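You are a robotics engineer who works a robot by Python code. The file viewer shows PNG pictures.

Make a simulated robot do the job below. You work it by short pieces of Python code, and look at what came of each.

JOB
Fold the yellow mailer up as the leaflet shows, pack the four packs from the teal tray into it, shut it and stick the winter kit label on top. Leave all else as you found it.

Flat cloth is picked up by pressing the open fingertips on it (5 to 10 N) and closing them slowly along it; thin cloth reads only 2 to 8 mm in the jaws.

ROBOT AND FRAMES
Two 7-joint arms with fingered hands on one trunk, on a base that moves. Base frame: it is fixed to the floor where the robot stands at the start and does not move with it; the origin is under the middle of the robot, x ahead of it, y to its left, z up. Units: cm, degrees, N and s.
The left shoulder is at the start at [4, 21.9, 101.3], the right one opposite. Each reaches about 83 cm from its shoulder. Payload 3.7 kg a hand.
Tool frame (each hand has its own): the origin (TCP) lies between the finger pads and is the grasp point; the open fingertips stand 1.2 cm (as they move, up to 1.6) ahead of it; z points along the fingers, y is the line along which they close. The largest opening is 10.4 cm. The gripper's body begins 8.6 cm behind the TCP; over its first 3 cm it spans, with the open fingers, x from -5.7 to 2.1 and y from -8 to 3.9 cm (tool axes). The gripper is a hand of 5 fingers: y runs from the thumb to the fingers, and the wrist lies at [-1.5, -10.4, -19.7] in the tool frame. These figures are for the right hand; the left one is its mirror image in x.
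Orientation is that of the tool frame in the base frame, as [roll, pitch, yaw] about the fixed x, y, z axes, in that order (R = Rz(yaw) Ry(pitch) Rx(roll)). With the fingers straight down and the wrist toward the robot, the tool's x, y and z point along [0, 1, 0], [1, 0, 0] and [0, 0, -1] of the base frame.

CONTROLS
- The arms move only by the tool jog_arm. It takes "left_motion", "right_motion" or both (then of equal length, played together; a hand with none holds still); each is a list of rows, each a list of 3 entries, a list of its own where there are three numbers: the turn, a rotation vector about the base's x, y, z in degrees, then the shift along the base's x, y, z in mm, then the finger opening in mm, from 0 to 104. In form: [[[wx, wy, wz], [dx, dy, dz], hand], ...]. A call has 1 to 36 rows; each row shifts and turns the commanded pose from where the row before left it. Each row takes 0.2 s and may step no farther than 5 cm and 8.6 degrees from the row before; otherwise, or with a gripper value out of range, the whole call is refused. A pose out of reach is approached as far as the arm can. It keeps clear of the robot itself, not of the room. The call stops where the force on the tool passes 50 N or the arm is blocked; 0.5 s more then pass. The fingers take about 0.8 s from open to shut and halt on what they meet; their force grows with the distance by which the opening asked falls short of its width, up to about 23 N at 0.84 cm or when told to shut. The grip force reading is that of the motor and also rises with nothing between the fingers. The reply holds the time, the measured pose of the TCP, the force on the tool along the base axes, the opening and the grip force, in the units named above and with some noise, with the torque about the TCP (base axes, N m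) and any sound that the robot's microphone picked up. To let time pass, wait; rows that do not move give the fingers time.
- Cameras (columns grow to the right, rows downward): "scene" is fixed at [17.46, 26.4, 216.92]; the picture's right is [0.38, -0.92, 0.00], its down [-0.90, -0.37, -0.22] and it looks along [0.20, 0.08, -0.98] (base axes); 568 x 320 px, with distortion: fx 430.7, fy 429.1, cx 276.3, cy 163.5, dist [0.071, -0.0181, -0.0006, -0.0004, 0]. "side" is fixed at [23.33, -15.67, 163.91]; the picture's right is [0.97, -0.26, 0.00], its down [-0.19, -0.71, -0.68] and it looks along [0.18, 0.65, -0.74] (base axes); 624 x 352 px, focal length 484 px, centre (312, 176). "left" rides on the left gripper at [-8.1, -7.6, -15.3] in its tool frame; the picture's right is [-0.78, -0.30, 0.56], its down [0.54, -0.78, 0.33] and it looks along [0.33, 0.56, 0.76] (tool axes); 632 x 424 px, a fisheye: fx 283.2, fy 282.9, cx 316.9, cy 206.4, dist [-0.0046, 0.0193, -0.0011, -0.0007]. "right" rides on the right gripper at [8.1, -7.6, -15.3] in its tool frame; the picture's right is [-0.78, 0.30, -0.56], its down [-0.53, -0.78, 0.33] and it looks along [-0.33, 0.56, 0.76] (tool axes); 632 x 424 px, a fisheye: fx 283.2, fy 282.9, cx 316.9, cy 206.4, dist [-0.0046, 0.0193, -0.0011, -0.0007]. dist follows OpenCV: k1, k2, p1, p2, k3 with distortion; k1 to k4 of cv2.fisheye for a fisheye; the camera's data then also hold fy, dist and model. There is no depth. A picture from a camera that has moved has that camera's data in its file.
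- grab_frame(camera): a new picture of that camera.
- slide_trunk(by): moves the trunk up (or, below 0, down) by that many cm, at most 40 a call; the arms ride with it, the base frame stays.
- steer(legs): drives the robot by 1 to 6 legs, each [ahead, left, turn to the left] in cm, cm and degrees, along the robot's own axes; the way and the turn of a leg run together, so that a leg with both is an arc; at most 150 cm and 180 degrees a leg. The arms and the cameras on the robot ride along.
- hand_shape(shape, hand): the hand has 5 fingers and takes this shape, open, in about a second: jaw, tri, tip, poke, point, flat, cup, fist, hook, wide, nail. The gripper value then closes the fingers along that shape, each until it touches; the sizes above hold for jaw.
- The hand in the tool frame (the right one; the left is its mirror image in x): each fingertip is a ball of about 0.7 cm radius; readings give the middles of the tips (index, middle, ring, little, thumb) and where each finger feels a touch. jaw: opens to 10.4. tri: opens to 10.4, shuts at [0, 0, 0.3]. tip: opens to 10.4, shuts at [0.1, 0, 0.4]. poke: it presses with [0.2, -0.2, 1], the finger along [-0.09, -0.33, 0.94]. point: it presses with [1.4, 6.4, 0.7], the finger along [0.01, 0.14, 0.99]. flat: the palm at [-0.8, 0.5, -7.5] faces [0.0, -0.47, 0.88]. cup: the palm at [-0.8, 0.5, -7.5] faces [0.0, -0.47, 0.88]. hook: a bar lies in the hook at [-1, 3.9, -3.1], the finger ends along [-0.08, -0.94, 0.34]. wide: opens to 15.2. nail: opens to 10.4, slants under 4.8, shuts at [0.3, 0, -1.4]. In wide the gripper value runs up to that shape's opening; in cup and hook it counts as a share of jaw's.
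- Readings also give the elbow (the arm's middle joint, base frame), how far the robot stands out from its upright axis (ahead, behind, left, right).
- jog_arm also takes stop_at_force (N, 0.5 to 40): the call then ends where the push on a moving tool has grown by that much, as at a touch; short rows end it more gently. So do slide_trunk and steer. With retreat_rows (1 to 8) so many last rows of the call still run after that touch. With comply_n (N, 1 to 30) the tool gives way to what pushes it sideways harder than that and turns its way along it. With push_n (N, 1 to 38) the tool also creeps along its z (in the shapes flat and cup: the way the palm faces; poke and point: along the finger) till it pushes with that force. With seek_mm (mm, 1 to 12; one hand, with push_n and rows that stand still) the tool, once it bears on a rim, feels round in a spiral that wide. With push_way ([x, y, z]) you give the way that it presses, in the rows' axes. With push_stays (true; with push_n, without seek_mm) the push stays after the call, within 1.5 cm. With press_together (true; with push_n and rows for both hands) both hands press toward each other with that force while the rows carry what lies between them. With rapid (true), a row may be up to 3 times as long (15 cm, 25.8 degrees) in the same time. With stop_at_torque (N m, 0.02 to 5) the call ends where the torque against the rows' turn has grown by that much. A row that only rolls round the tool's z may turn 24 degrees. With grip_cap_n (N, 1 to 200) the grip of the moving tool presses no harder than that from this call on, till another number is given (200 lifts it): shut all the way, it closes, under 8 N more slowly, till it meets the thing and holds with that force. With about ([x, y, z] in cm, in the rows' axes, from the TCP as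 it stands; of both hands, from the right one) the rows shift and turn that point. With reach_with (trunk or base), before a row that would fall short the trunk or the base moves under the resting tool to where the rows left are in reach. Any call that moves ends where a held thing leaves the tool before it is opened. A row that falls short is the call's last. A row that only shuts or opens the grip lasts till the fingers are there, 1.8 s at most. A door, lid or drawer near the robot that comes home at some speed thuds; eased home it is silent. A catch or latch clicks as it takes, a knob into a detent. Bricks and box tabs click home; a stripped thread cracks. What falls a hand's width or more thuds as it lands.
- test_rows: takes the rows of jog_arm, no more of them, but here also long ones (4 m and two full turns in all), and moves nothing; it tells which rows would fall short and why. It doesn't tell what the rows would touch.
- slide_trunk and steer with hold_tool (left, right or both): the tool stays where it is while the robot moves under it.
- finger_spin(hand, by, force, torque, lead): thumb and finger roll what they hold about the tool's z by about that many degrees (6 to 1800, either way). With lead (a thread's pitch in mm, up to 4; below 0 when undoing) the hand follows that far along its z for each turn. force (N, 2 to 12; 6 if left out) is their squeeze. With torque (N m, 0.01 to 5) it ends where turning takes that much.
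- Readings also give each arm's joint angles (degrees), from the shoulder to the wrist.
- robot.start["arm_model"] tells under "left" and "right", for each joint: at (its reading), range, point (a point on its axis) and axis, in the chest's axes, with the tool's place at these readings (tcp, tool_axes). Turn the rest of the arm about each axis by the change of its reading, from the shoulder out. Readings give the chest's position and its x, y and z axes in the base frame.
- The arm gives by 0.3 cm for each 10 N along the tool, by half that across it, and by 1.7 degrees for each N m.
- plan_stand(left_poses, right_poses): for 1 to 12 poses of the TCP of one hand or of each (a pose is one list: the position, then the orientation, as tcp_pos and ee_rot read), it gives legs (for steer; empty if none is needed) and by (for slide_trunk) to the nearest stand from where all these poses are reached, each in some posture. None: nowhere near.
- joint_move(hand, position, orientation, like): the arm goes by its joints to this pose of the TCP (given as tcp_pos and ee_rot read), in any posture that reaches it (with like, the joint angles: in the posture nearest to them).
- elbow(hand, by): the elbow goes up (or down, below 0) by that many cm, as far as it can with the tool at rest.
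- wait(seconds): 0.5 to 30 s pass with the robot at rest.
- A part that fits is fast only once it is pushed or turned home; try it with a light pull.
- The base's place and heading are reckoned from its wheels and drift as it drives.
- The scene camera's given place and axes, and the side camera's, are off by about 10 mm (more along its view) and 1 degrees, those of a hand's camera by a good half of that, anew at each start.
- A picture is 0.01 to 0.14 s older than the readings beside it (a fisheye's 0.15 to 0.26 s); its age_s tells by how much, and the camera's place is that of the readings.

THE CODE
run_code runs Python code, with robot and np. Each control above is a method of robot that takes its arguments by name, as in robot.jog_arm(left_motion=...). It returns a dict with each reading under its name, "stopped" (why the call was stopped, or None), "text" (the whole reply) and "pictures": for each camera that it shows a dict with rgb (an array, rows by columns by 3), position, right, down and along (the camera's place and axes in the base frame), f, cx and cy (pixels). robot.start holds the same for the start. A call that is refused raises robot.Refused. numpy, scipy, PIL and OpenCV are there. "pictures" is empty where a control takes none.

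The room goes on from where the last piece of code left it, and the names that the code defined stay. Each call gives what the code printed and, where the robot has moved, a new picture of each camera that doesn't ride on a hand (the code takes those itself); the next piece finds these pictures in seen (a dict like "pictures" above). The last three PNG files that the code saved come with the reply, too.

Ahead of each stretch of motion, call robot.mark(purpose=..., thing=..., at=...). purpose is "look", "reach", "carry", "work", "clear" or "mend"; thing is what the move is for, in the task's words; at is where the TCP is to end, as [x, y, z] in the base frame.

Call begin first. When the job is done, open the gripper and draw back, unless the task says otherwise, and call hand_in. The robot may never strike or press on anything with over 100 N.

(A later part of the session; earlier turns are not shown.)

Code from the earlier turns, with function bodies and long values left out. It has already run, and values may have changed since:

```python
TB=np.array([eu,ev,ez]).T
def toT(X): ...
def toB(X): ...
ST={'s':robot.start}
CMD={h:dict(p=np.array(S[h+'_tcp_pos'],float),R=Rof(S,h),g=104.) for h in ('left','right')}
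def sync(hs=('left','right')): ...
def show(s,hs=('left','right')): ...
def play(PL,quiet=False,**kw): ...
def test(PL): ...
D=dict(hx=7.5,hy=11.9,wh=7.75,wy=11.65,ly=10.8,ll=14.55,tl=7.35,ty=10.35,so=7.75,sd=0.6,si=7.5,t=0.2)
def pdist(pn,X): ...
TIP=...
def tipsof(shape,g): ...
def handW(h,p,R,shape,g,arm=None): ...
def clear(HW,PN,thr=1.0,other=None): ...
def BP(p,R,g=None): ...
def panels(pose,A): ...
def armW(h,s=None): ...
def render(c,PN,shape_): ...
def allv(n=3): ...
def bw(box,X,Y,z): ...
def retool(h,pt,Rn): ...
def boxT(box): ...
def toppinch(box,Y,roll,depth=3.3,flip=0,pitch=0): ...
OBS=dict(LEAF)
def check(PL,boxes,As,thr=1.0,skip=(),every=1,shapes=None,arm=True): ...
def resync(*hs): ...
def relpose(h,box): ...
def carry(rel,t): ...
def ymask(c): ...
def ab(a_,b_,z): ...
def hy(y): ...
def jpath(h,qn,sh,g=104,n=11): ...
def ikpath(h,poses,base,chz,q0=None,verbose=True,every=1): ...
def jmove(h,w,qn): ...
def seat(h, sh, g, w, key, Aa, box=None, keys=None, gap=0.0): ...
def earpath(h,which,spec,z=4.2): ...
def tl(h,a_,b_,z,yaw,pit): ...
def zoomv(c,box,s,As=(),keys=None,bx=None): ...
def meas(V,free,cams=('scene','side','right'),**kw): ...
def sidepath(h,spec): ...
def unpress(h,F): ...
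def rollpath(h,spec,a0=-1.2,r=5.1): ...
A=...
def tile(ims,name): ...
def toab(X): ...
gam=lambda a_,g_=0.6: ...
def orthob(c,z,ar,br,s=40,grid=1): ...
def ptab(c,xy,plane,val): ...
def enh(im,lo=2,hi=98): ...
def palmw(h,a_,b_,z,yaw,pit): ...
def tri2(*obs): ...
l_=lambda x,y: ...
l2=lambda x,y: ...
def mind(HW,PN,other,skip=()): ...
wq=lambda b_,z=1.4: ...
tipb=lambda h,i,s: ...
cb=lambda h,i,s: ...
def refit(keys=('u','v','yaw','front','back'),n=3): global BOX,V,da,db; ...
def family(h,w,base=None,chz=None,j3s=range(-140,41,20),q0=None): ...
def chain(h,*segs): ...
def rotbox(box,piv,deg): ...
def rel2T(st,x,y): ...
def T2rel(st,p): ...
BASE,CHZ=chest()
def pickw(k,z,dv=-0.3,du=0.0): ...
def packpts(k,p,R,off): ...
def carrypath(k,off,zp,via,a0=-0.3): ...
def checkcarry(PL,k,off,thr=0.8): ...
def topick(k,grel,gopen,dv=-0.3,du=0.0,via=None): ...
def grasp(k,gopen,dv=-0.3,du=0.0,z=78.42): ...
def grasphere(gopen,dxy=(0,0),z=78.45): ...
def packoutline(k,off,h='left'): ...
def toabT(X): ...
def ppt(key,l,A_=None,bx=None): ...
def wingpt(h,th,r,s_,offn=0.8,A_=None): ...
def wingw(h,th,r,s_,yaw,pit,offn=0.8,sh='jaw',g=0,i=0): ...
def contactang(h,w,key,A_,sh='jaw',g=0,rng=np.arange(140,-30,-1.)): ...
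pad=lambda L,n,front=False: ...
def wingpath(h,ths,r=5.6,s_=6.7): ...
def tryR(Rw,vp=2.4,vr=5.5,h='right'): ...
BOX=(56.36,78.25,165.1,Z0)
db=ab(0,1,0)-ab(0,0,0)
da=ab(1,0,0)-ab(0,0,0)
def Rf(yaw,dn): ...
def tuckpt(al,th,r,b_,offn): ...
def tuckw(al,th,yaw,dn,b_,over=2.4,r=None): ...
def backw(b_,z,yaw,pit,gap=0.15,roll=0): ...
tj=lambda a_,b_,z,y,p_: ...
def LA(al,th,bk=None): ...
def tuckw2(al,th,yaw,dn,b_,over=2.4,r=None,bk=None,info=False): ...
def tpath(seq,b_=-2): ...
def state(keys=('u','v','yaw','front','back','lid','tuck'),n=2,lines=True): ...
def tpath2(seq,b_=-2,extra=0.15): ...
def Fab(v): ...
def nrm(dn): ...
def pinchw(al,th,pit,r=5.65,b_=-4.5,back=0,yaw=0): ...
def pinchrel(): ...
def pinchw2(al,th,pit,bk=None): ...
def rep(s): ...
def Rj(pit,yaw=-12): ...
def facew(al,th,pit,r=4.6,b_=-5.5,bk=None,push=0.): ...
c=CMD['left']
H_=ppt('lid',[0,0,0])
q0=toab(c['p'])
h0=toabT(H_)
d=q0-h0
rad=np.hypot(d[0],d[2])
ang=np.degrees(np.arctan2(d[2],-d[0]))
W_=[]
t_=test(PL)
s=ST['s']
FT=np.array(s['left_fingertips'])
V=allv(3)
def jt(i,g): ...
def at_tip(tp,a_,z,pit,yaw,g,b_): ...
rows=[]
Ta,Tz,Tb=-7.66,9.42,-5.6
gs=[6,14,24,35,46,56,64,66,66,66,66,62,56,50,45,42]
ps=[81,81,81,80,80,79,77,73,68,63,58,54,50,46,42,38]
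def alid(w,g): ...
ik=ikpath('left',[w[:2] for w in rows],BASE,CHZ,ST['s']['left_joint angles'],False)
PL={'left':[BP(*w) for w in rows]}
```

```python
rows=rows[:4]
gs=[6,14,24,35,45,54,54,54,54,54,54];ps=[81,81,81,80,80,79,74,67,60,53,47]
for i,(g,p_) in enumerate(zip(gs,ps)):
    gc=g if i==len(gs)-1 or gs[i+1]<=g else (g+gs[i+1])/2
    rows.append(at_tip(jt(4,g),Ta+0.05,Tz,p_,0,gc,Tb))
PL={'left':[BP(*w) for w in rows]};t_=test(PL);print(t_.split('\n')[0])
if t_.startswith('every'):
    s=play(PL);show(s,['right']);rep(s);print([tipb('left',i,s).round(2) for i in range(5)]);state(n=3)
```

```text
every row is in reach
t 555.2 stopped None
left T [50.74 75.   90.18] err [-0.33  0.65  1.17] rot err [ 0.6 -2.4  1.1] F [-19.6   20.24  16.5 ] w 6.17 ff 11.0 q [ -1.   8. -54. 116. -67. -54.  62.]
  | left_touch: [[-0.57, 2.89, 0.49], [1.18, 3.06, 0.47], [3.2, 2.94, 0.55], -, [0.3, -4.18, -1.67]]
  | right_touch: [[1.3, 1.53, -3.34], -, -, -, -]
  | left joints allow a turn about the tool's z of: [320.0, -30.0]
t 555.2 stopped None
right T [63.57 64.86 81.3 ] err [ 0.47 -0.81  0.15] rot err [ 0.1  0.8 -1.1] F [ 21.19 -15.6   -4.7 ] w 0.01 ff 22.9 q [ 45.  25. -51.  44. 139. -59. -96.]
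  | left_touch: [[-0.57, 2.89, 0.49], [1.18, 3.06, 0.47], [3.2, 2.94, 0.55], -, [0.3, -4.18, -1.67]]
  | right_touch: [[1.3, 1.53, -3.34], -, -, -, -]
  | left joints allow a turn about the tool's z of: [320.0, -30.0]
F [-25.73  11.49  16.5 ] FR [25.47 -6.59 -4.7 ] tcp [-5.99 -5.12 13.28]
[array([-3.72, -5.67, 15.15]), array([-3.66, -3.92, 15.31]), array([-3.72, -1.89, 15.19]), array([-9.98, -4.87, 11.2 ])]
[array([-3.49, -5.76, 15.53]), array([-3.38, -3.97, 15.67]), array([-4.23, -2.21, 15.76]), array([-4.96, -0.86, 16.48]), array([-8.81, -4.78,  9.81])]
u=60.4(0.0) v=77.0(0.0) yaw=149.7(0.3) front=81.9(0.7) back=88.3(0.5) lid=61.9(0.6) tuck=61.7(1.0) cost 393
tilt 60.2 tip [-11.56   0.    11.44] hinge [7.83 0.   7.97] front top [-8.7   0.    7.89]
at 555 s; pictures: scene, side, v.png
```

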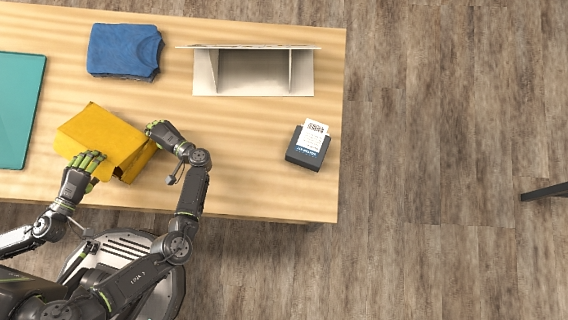

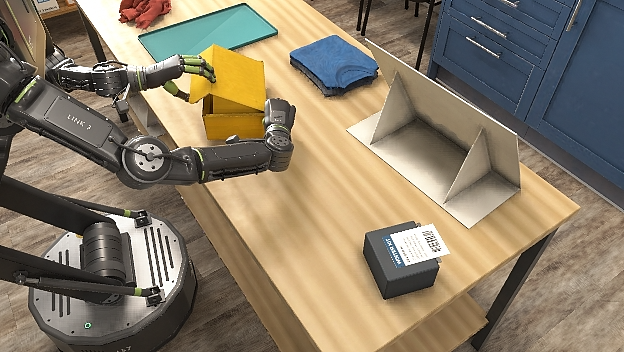

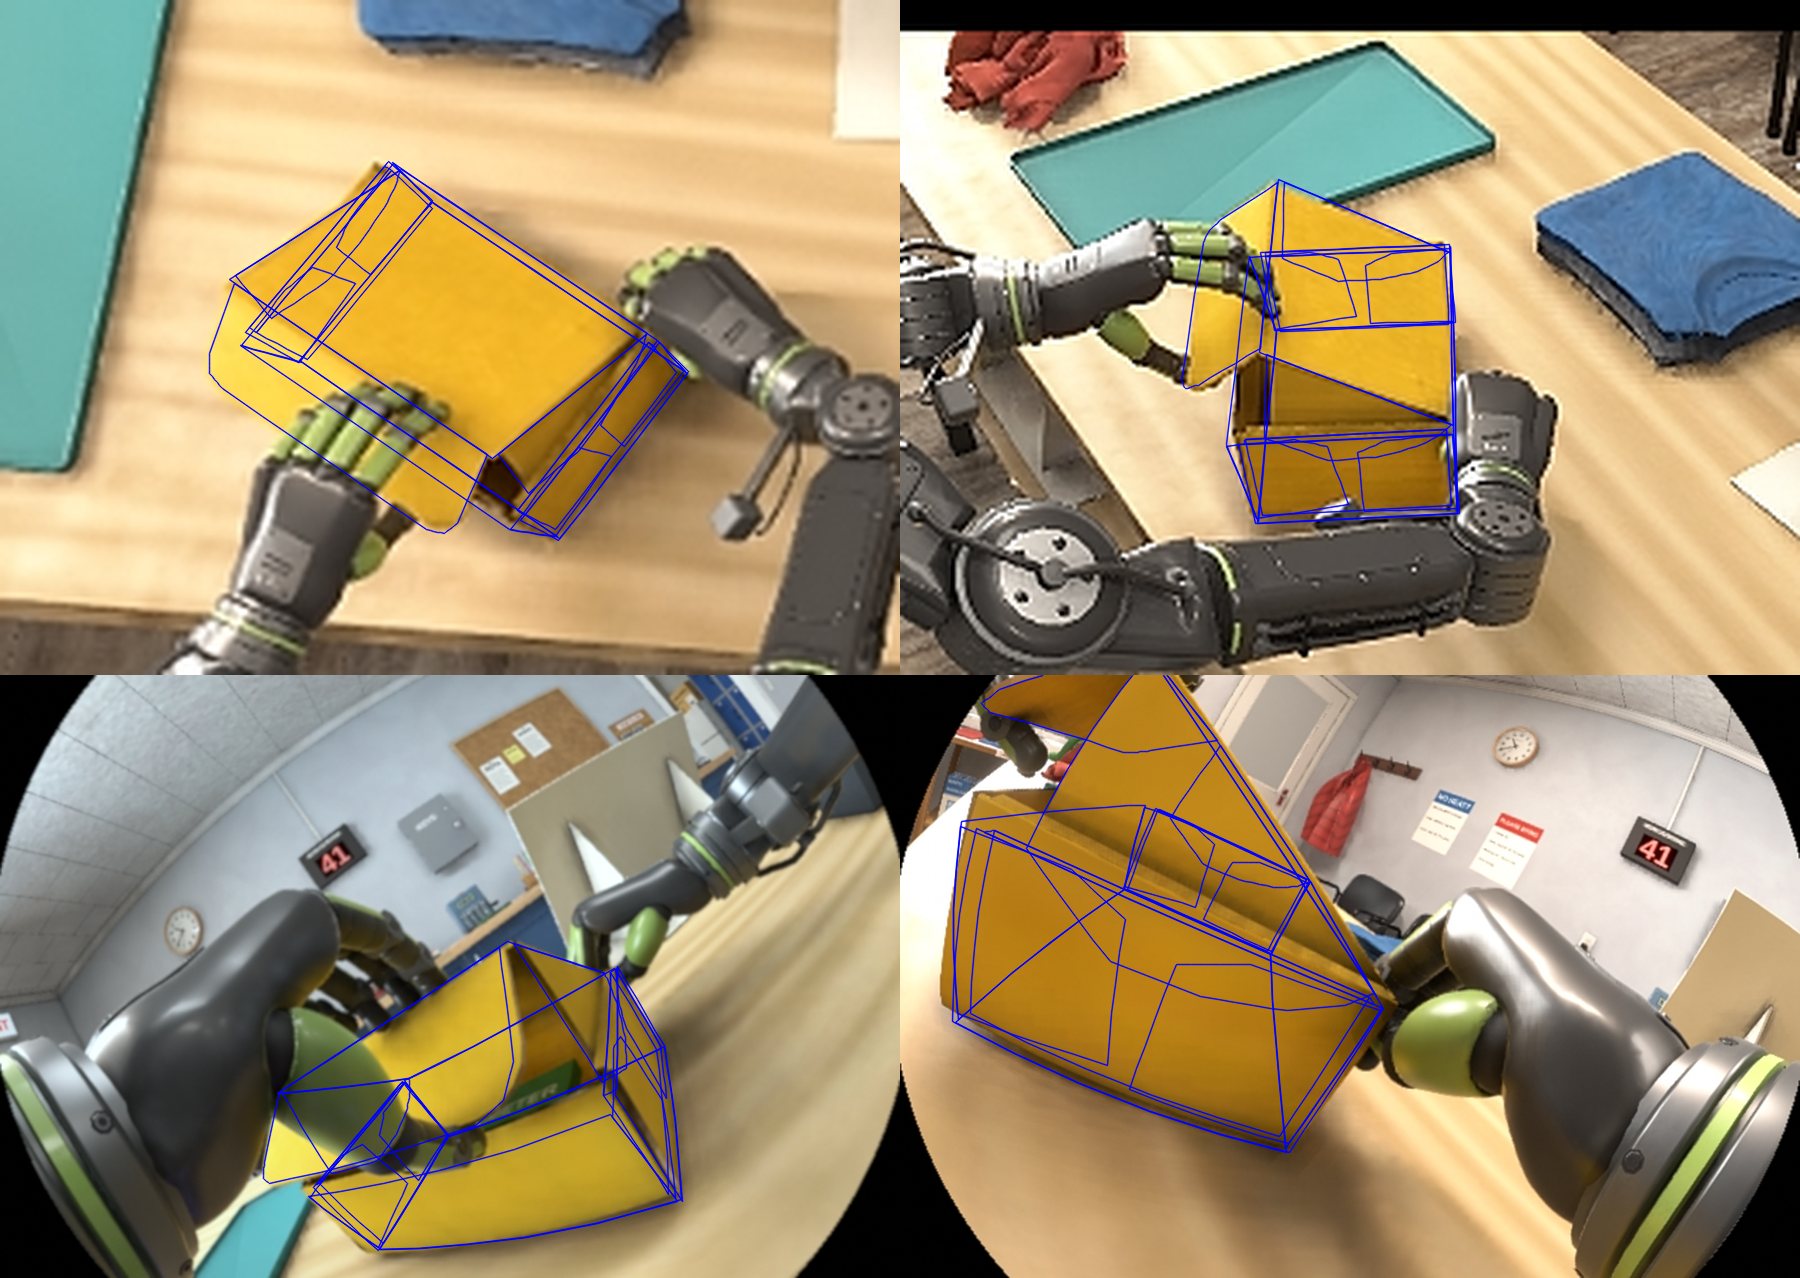

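```python
sync(['left']);c=CMD['left'];q=toab(c['p']);R0=TB.T@c['R'];print(q)
CMD['left']['p']=toB(toT(c['p'])-np.array([-0.33,0.65,1.17]))      # the commanded pose, which the load had left behind
CMD['left']['R']=PL['left'][-1][1]
Rn=Rj(42,0)
W_=[(ab(q[0]-0.8,q[1]+0.3,q[2]+0.4),R0,58),(ab(q[0]-3.6,q[1],q[2]+1.8),Rj(46,4),60),(ab(q[0]-6.6,q[1]-.5,q[2]+5.0),Rj(38,0),60)]
PLx=chain('left',(W_,dict(vp=1.6,vr=5)));t_=test(PLx);print(len(PLx['left']),t_.split('\n')[0])
robot.mark(purpose='mend',thing="mailer's tuck flap (it sprang out)",at=list(PLx['left'][-1][0]))
s=play(PLx);show(s,['right']);rep(s);A.update(LA(42,62));state(n=3)
```

```text
[-7.32 -6.59 13.28]
8 every row is in reach
t 557.4 stopped None
left T [44.99 77.78 95.24] err [ 0.2  -0.12  0.06] rot err [ 0.1 -0.1  0.2] F [ 0.7   0.18 -0.2 ] w 5.98 ff 0.0 q [  1.  12. -57. 139. -41. -70.  38.]
  | left joints allow a turn about the tool's z of: [310.0, -10.0]
t 557.4 stopped None
right T [63.07 65.52 81.22] err [-0.02 -0.15  0.07] rot err [ 0.1 -0.  -0.1] F [ 0.72 -0.67  0.3 ] w 0.01 ff 23.7 q [ 44.  26. -51.  47. 138. -58. -96.]
  | left joints allow a turn about the tool's z of: [310.0, -10.0]
F [ 0.51  0.51 -0.2 ] FR [ 0.96 -0.21  0.3 ] tcp [-13.68  -7.09  18.34]
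[]
u=59.1(0.0) v=77.8(0.0) yaw=150.5(0.3) front=83.3(0.8) back=87.7(0.4) lid=58.3(0.6) tuck=70.0(0.8) cost 197
tilt 56.0 tip [-10.6   -0.    11.93] hinge [ 7.91 -0.    7.96] front top [-8.51  0.    7.92]
at 558 s; pictures: scene, side, v.png
```

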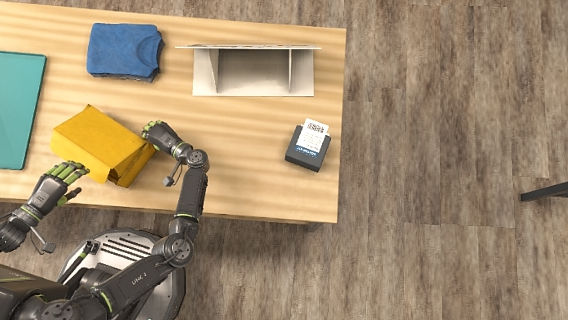

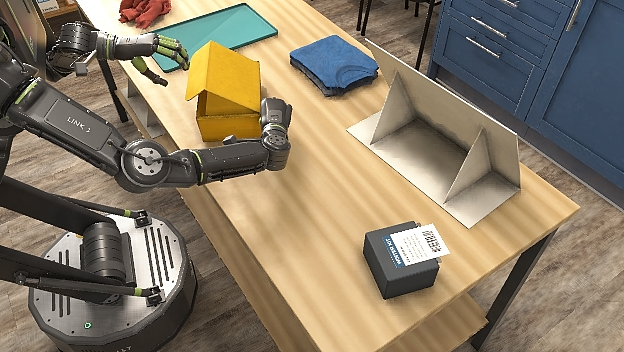

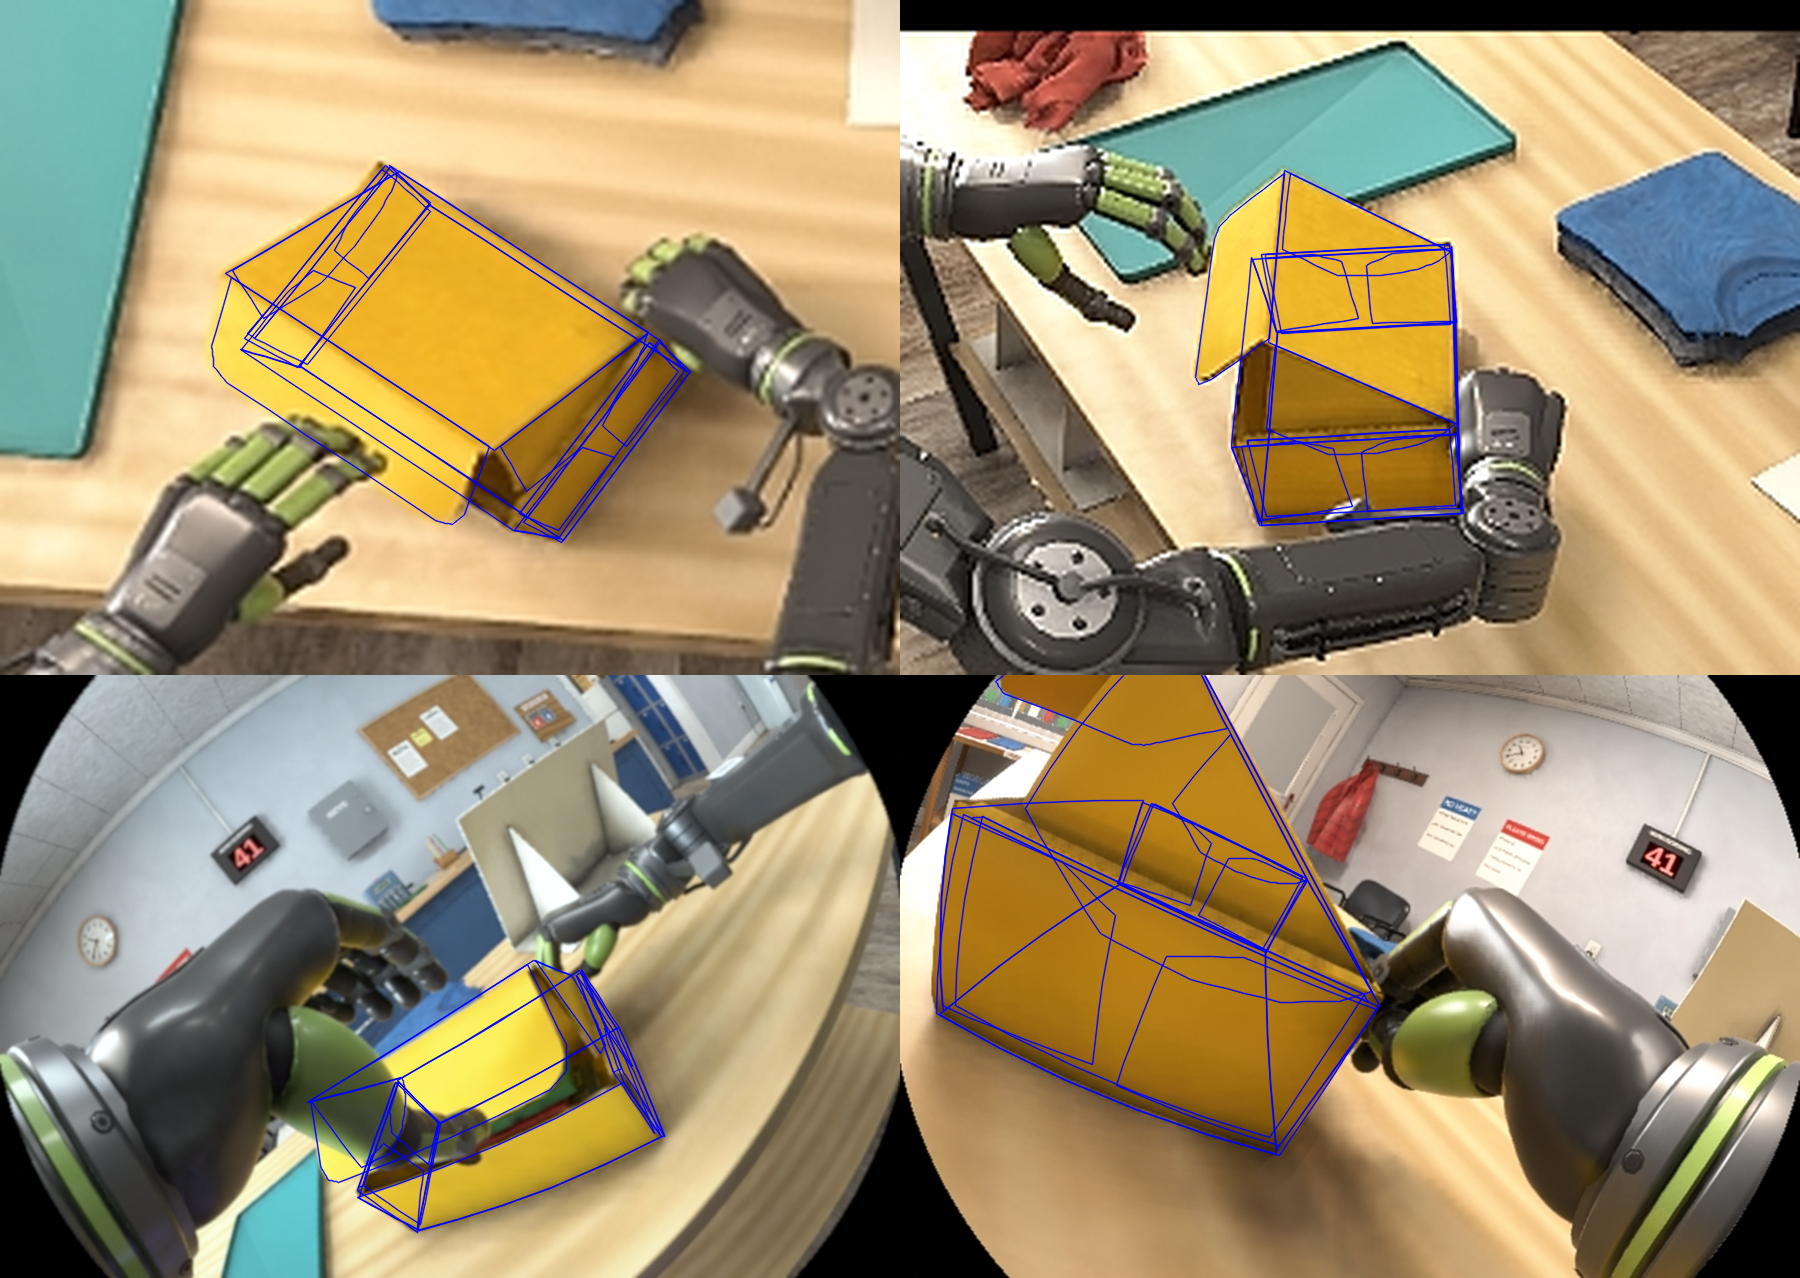

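```python
V=allv(4)
tile([zoomv(V['left'],(220,170,500,410),3.6),zoomv(V['side'],(175,35,285,150),7.5)],'c.png')
tile([zoomv(V['right'],(0,60,380,350),2.8),zoomv(V['scene'],(45,95,170,195),7.5)],'d.png')
```

```text
at 558 s; pictures: c.png
```

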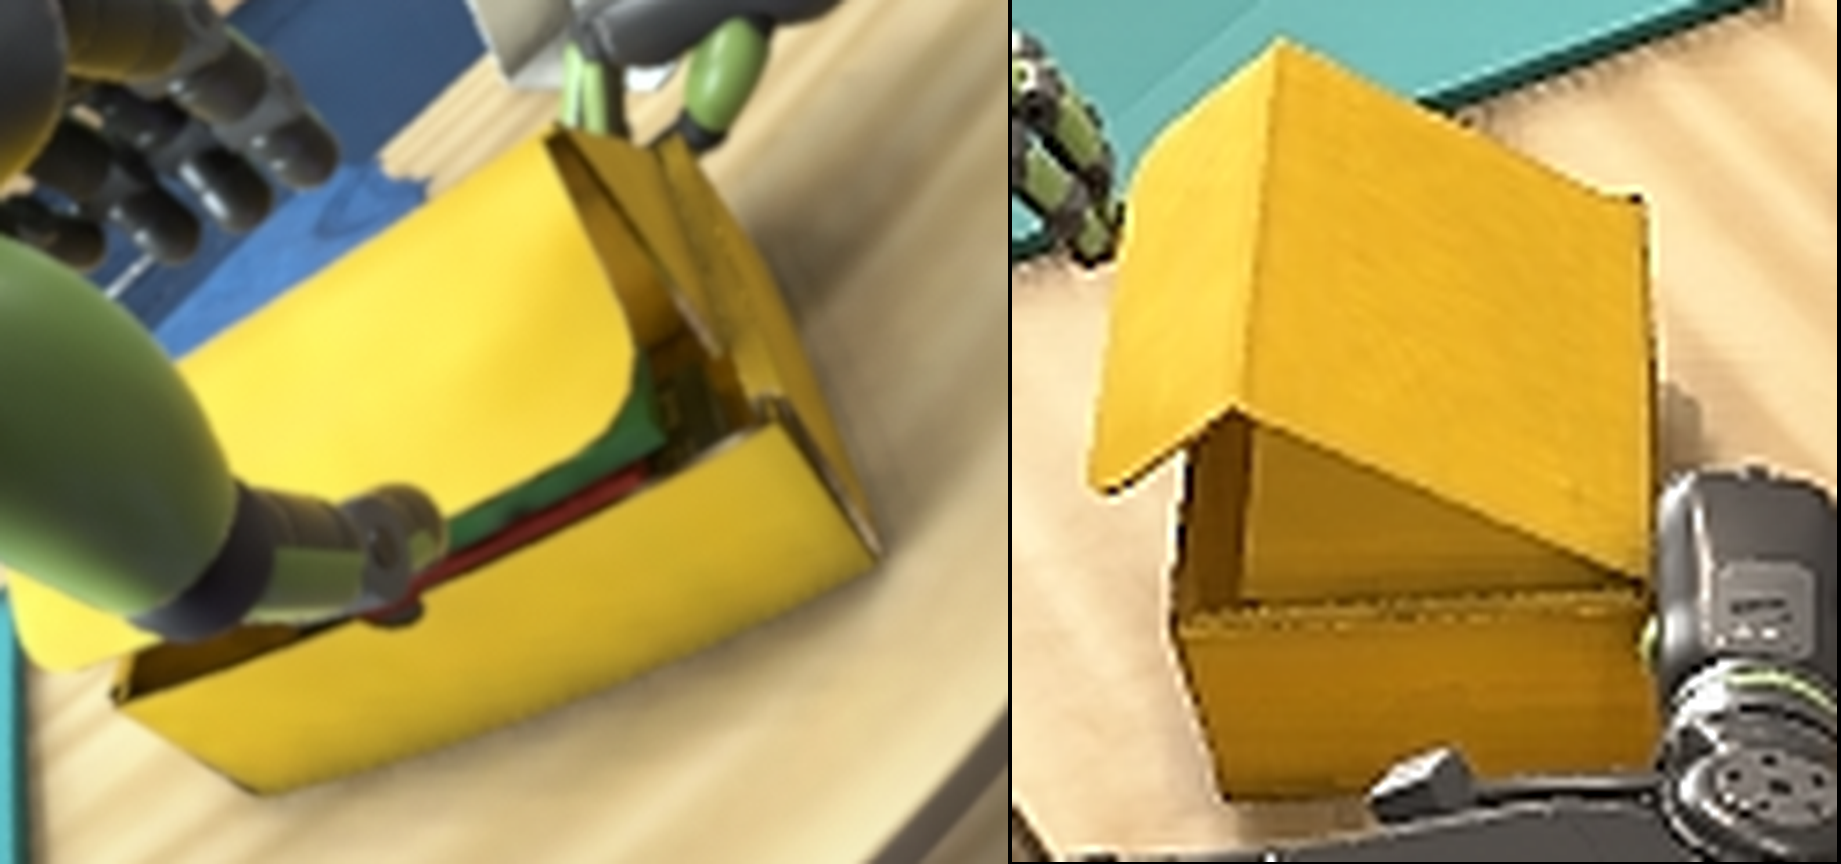

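```python
s=ST['s'];print('right tips',[tipb('right',i,s).round(1) for i in range(5)],mind(armW('right'),panels(BOX,A),None))
for b_,z,yaw,pit,roll in((-7,4.5,82,42,8),(-7,4.5,88,42,8),(-6,4.5,85,45,5)):
    w,n_,P_=backw(b_,z,yaw,pit,roll=roll,gap=0.2);k=ikpath('right',[w],BASE,CHZ,s['right_joint angles'],False)[0];HW=handW('right',w[0],w[1],'jaw',0,k[2]);X,rr,N=HW
    d=np.min([pdist(panels(BOX,A)[k_],X)-rr for k_ in('back','sideP','topP','lid')],0)
    print((b_,yaw,pit,roll),n_,P_.round(1),toabT(w[0]).round(1),k[0].round(),np.round(k[1],1),{str(n):round(float(d[N==n].min()),1) for n in dict.fromkeys(N) if d[N==n].min()<.8})
print(toab(CMD['right']['p']))
GC=48
def cgrip(al,th,gap,r=4.4,b_=-6.5,push=0,bk=None,yaw=0,info=False):
    PN=panels(BOX,LA(al,th,bk));M=PN['tuck'][0];T=M[:3,3]+M[:3,0]*r+db*b_-M[:3,2]*(0.8-push)
    for pit in np.arange(70,-20,-.5):
        R=Rj(pit,yaw);p=T-R@jt(4,GC);X,rr,N=handW('left',p,R,'jaw',GC);m=np.array([not n.startswith('thumb') for n in N]);d=pdist(PN['lid'],X)-rr
        Ml=PN['lid'][0];h=-((X-Ml[:3,3])@Ml[:3,2])-rr-.1;tipm=np.array([n in('index3','middle3','ring3') for n in N])
        if h[tipm].min()<gap and ((X[tipm][-1]-Ml[:3,3])@Ml[:3,0])<14.5: break
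    if info: print((al,th),'pit',pit,'thumb',toabT(T).round(2),'mid',toabT(p+R@jt(1,GC)).round(2),'s %.1f'%((p+R@jt(1,GC)-Ml[:3,3])@Ml[:3,0]),{k:mind((X,rr,N),{k:PN[k]},None)[0] for k in('lid','tuck','front')})
    return (p,R,GC)
for q_ in((56,70,.8),(55,85,.6),(55,97,.2),(62,98,0),(68.5,97,0)): w=cgrip(*q_,info=True)
```

```text
right tips [array([ 8.8, -8.6,  4.2]), array([10.5, -8.9,  3.9]), array([12.3, -8.7,  4.2]), array([13.8, -9.4,  5. ]), array([ 9.9, -7.8,  6.1])] [(0.2, 'back~index3'), (0.3, 'lid~index2'), (0.4, 'beP~thumb1')]
(-7, 82, 42, 8) thumb1 [  9.1 -12.6   5.1] [ 9.8 -7.9  4.2] [ 42.  26. -51.  51. 138. -51. -94.] [0. 0.] {'index2': 0.7, 'index3': 0.8, 'thumb1': 0.2, 'thumb2': 0.3, 'thumb3': 0.7}
(-7, 88, 42, 8) index3 [ 8.8 -7.   4.5] [ 9.3 -7.8  4.2] [ 46.  23. -52.  43. 138. -60. -97.] [0. 0.] {'index1': 0.4, 'index2': 0.2, 'index3': 0.2, 'thumb1': 0.2, 'thumb2': 0.3, 'thumb3': 0.5}
(-6, 85, 45, 5) thumb1 [  9.3 -12.5   6. ] [ 9.9 -6.8  4.2] [  43.   23.  -49.   45.  139.  -57. -101.] [0. 0.] {'index1': 0.7, 'index2': 0.6, 'index3': 0.7, 'thumb1': 0.2, 'thumb2': 0.5}
[ 9.42 -8.57  4.25]
(56, 70) pit 27.5 thumb [-8.56 -6.5  14.41] mid [-2.94 -5.4  17.16] s 14.1 {'lid': (0.8, 'lid~middle3'), 'tuck': (0.0, 'tuck~thumb3'), 'front': (5.7, 'front~thumb3')}
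(55, 85) pit 32.0 thumb [-7.82 -6.5  13.71] mid [-2.43 -5.4  16.89] s 13.6 {'lid': (0.6, 'lid~middle3'), 'tuck': (-0.0, 'tuck~thumb3'), 'front': (5.0, 'front~thumb3')}
(55, 97) pit 27.0 thumb [-7.15 -6.5  13.06] mid [-1.51 -5.4  15.76] s 12.2 {'lid': (0.2, 'lid~middle3'), 'tuck': (-0.0, 'tuck~thumb3'), 'front': (4.5, 'front~thumb3')}
(62, 98) pit 30.5 thumb [-7.59 -6.5  11.14] mid [-2.12 -5.4  14.19] s 11.8 {'lid': (-0.0, 'lid~middle3'), 'tuck': (0.0, 'tuck~thumb3'), 'front': (2.6, 'front~thumb3')}
(68.5, 97) pit 37.0 thumb [-7.92 -6.5   9.4 ] mid [-2.83 -5.4  13.04] s 11.9 {'lid': (-0.0, 'lid~middle3'), 'tuck': (0.0, 'tuck~thumb3'), 'front': (0.8, 'front~thumb3')}
at 558 s; pictures: none, as the robot has not moved
```

```python
BB=-6.8
w0=cgrip(56,70,.9,b_=BB);M=panels(BOX,A)['tuck'][0]
hov=(w0[0]-M[:3,2]*1.3+[0,0,0.4],w0[1],GC);via=(hov[0]-3*da+[0,0,2.0],Rj(31,0),GC)
Pa=chain('left',([via,hov],dict(vp=2.0)));_=check(Pa,BOX,A,0.7)
PL=chain('left',([via,hov,w0,cgrip(55.5,84,.6,b_=BB,push=.15),cgrip(55.5,97,.3,b_=BB,push=.45)],dict(vp=1.2,vr=5)));t_=test(PL);print(len(PL['left']),t_.split('\n')[0])
robot.mark(purpose='mend',thing="mailer's lid and tuck flap",at=list(PL['left'][-1][0]))
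if t_.startswith('every'):
    s=play(PL);show(s,['right']);rep(s);print([tipb('left',i,s).round(2) for i in range(5)]);A.update(LA(56,95));state(n=3)
```

```text
11 every row is in reach
t 561.1 stopped None
left T [52.3  74.06 91.42] err [0.14 0.18 0.07] rot err [-0.  -0.2 -0. ] F [-1.84 -0.11  1.  ] w 4.94 ff 0.0 q [ 17.   9. -52. 123. -23. -74.  40.]
  | left_touch: [-, -, -, -, [0.0, -3.0, 0.77]]
  | right_touch: [[1.62, 1.52, -3.43], -, -, -, -]
  | left joints allow a turn about the tool's z of: [290.0, -30.0]
t 561.1 stopped None
right T [63.08 65.51 81.23] err [-0.02 -0.16  0.08] rot err [ 0.1 -0.  -0.2] F [ 0.88 -0.83  0.2 ] w 0.01 ff 22.7 q [ 44.  26. -51.  47. 138. -58. -96.]
  | left_touch: [-, -, -, -, [0.0, -3.0, 0.77]]
  | right_touch: [[1.62, 1.52, -3.43], -, -, -, -]
  | left joints allow a turn about the tool's z of: [290.0, -30.0]
F [-1.54 -1.    1.  ] FR [ 1.17 -0.29  0.2 ] tcp [-4.11 -6.58 14.52]
[array([-6.37, -6.57, 12.4 ])]
[array([-1.25, -7.19, 15.69]), array([-1.2 , -5.46, 15.68]), array([-1.28, -3.74, 16.08]), array([-1.65, -2.27, 17.2 ]), array([-6.88, -6.52, 12.67])]
u=59.5(0.0) v=77.5(0.0) yaw=150.3(0.3) front=83.8(0.7) back=87.6(0.7) lid=60.6(0.9) tuck=98.0(1.2) cost 300
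tilt 58.3 tip [-7.85 -0.    8.98] hinge [ 7.92 -0.    7.96] front top [-8.45  0.    7.92]
at 565 s; pictures: scene, side, v.png
```

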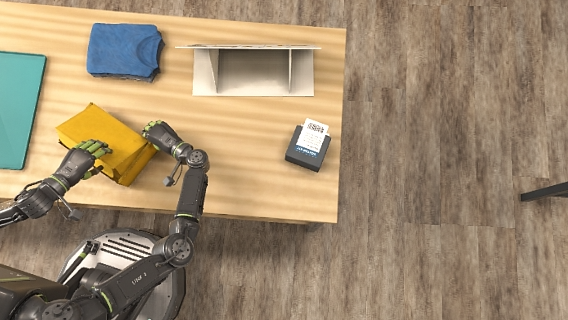

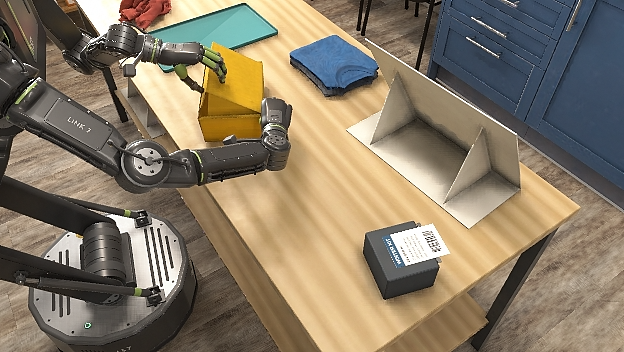

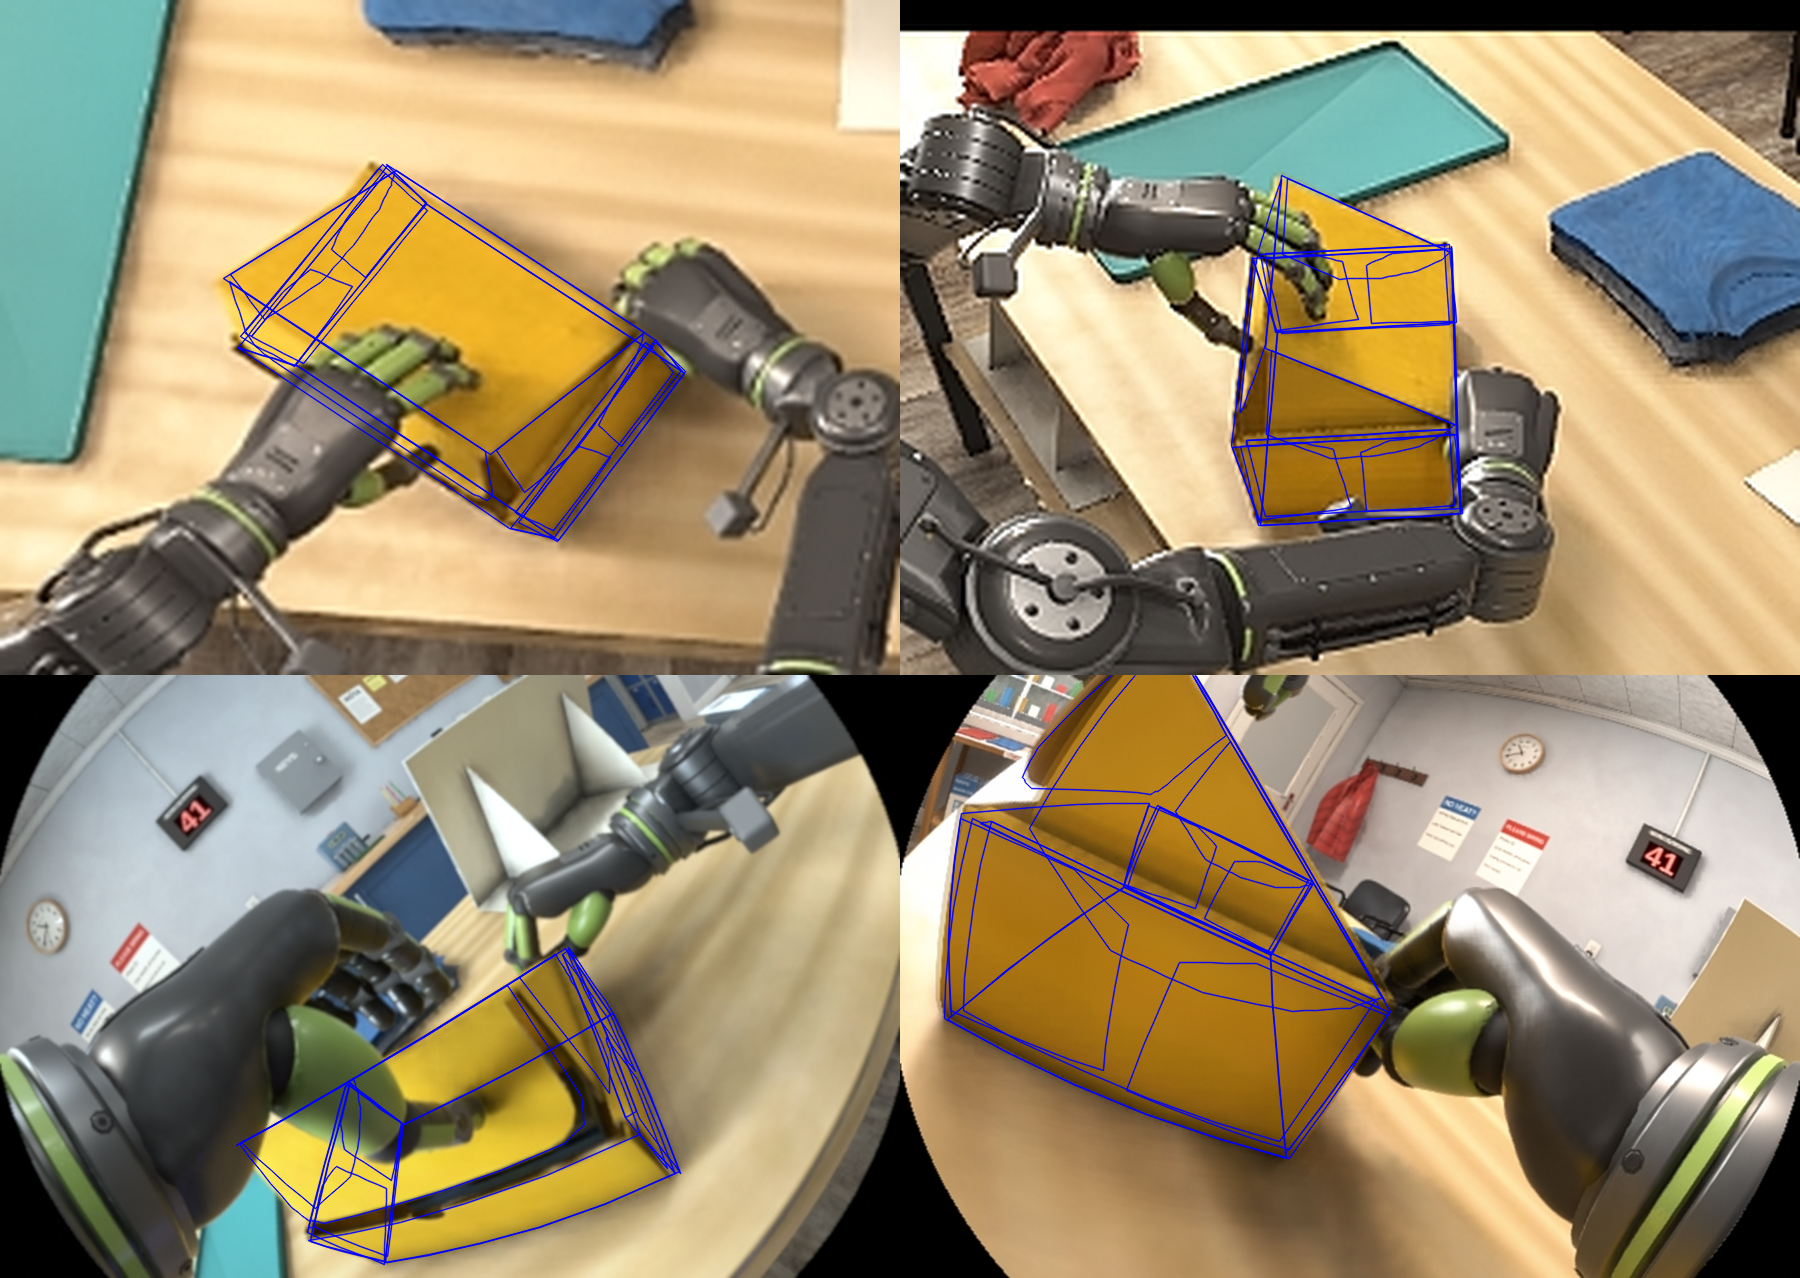

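```python
c=CMD['left'];R=TB.T@c['R'];T0=toabT(toT(c['p'])+R@jt(4,GC));h0=toabT(ppt('lid',[0,0,0]));d=T0-h0;rad=np.hypot(d[0],d[2]);ang=np.degrees(np.arctan2(d[2],-d[0]));print(T0,rad,ang)
W_=[]
for an,dr,pit in((15,-.2,25),(12,-.25,25.5),(8,-.15,28),(4.6,0,31)):
    W_.append(at_tip(jt(4,GC),h0[0]-(rad+dr)*np.cos(np.radians(an)),h0[2]+(rad+dr)*np.sin(np.radians(an)),pit,0,GC,T0[1]))
    w=W_[-1];print(toabT(w[0]+w[1]@jt(4,GC)).round(2),toabT(w[0]+w[1]@jt(1,GC)).round(2),alid(w,GC))
PL=chain('left',(W_,dict(vp=0.8,vr=4)));t_=test(PL);print(len(PL['left']),t_.split('\n')[0])
robot.mark(purpose='work',thing="mailer's lid",at=list(toB(ab(-7,-6,9.5))))
if t_.startswith('every'):
    s=play(PL);show(s,['right']);rep(s);print([tipb('left',i,s).round(2) for i in range(5)]);A.update(LA(70,96));state(n=1)
```

```text
[-7.28 -6.76 12.72] 15.926207424848004 17.372968092733576
[-7.27 -6.76 12.03] [-1.53 -5.66 14.54] 59.0
[-7.41 -6.76 11.22] [-1.7  -5.66 13.77] 62.5
[-7.7  -6.76 10.16] [-2.1  -5.66 12.96] 67.5
[-7.95 -6.76  9.24] [-2.51 -5.66 12.33] 71.0
6 every row is in reach
t 566.4 stopped None
left T [51.56 74.22 88.02] err [ 0.06 -0.03  0.04] rot err [0.2 0.3 0.1] F [-2.11  1.25  1.2 ] w 4.81 ff 0.1 q [ 12.  12. -54. 120. -29. -66.  46.]
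  | left_touch: [-, -, -, -, [0.0, -2.69, 0.77]]
  | right_touch: [[1.67, 1.58, -3.33], -, -, -, -]
  | left joints allow a turn about the tool's z of: [300.0, -40.0]
t 566.4 stopped None
right T [63.13 65.52 81.23] err [ 0.03 -0.14  0.08] rot err [ 0.1 -0.  -0.2] F [ 0.4  -1.93 -0.1 ] w 0.01 ff 23.5 q [ 44.  25. -51.  47. 138. -58. -96.]
  | left_touch: [-, -, -, -, [0.0, -2.69, 0.77]]
  | right_touch: [[1.67, 1.58, -3.33], -, -, -, -]
  | left joints allow a turn about the tool's z of: [300.0, -40.0]
F [-2.45  0.04  1.2 ] FR [ 1.3  -1.48 -0.1 ] tcp [-5.31 -6.76 11.12]
[array([-7.23, -6.76,  9.08])]
[array([-2.49, -7.37, 12.39]), array([-2.44, -5.64, 12.38]), array([-2.54, -3.92, 12.78]), array([-2.96, -2.45, 13.89]), array([-7.88, -6.75,  9.24])]
u=59.6(0.0) v=77.0(0.0) yaw=148.3(0.3) front=84.4(0.7) back=87.1(0.8) lid=74.6(0.9) tuck=97.5(3.0) cost 132
tilt 71.7 tip [-7.65  0.    5.3 ] hinge [8.   0.   7.96] front top [-8.37 -0.    7.93]
at 567 s; pictures: scene, side, v.png
```

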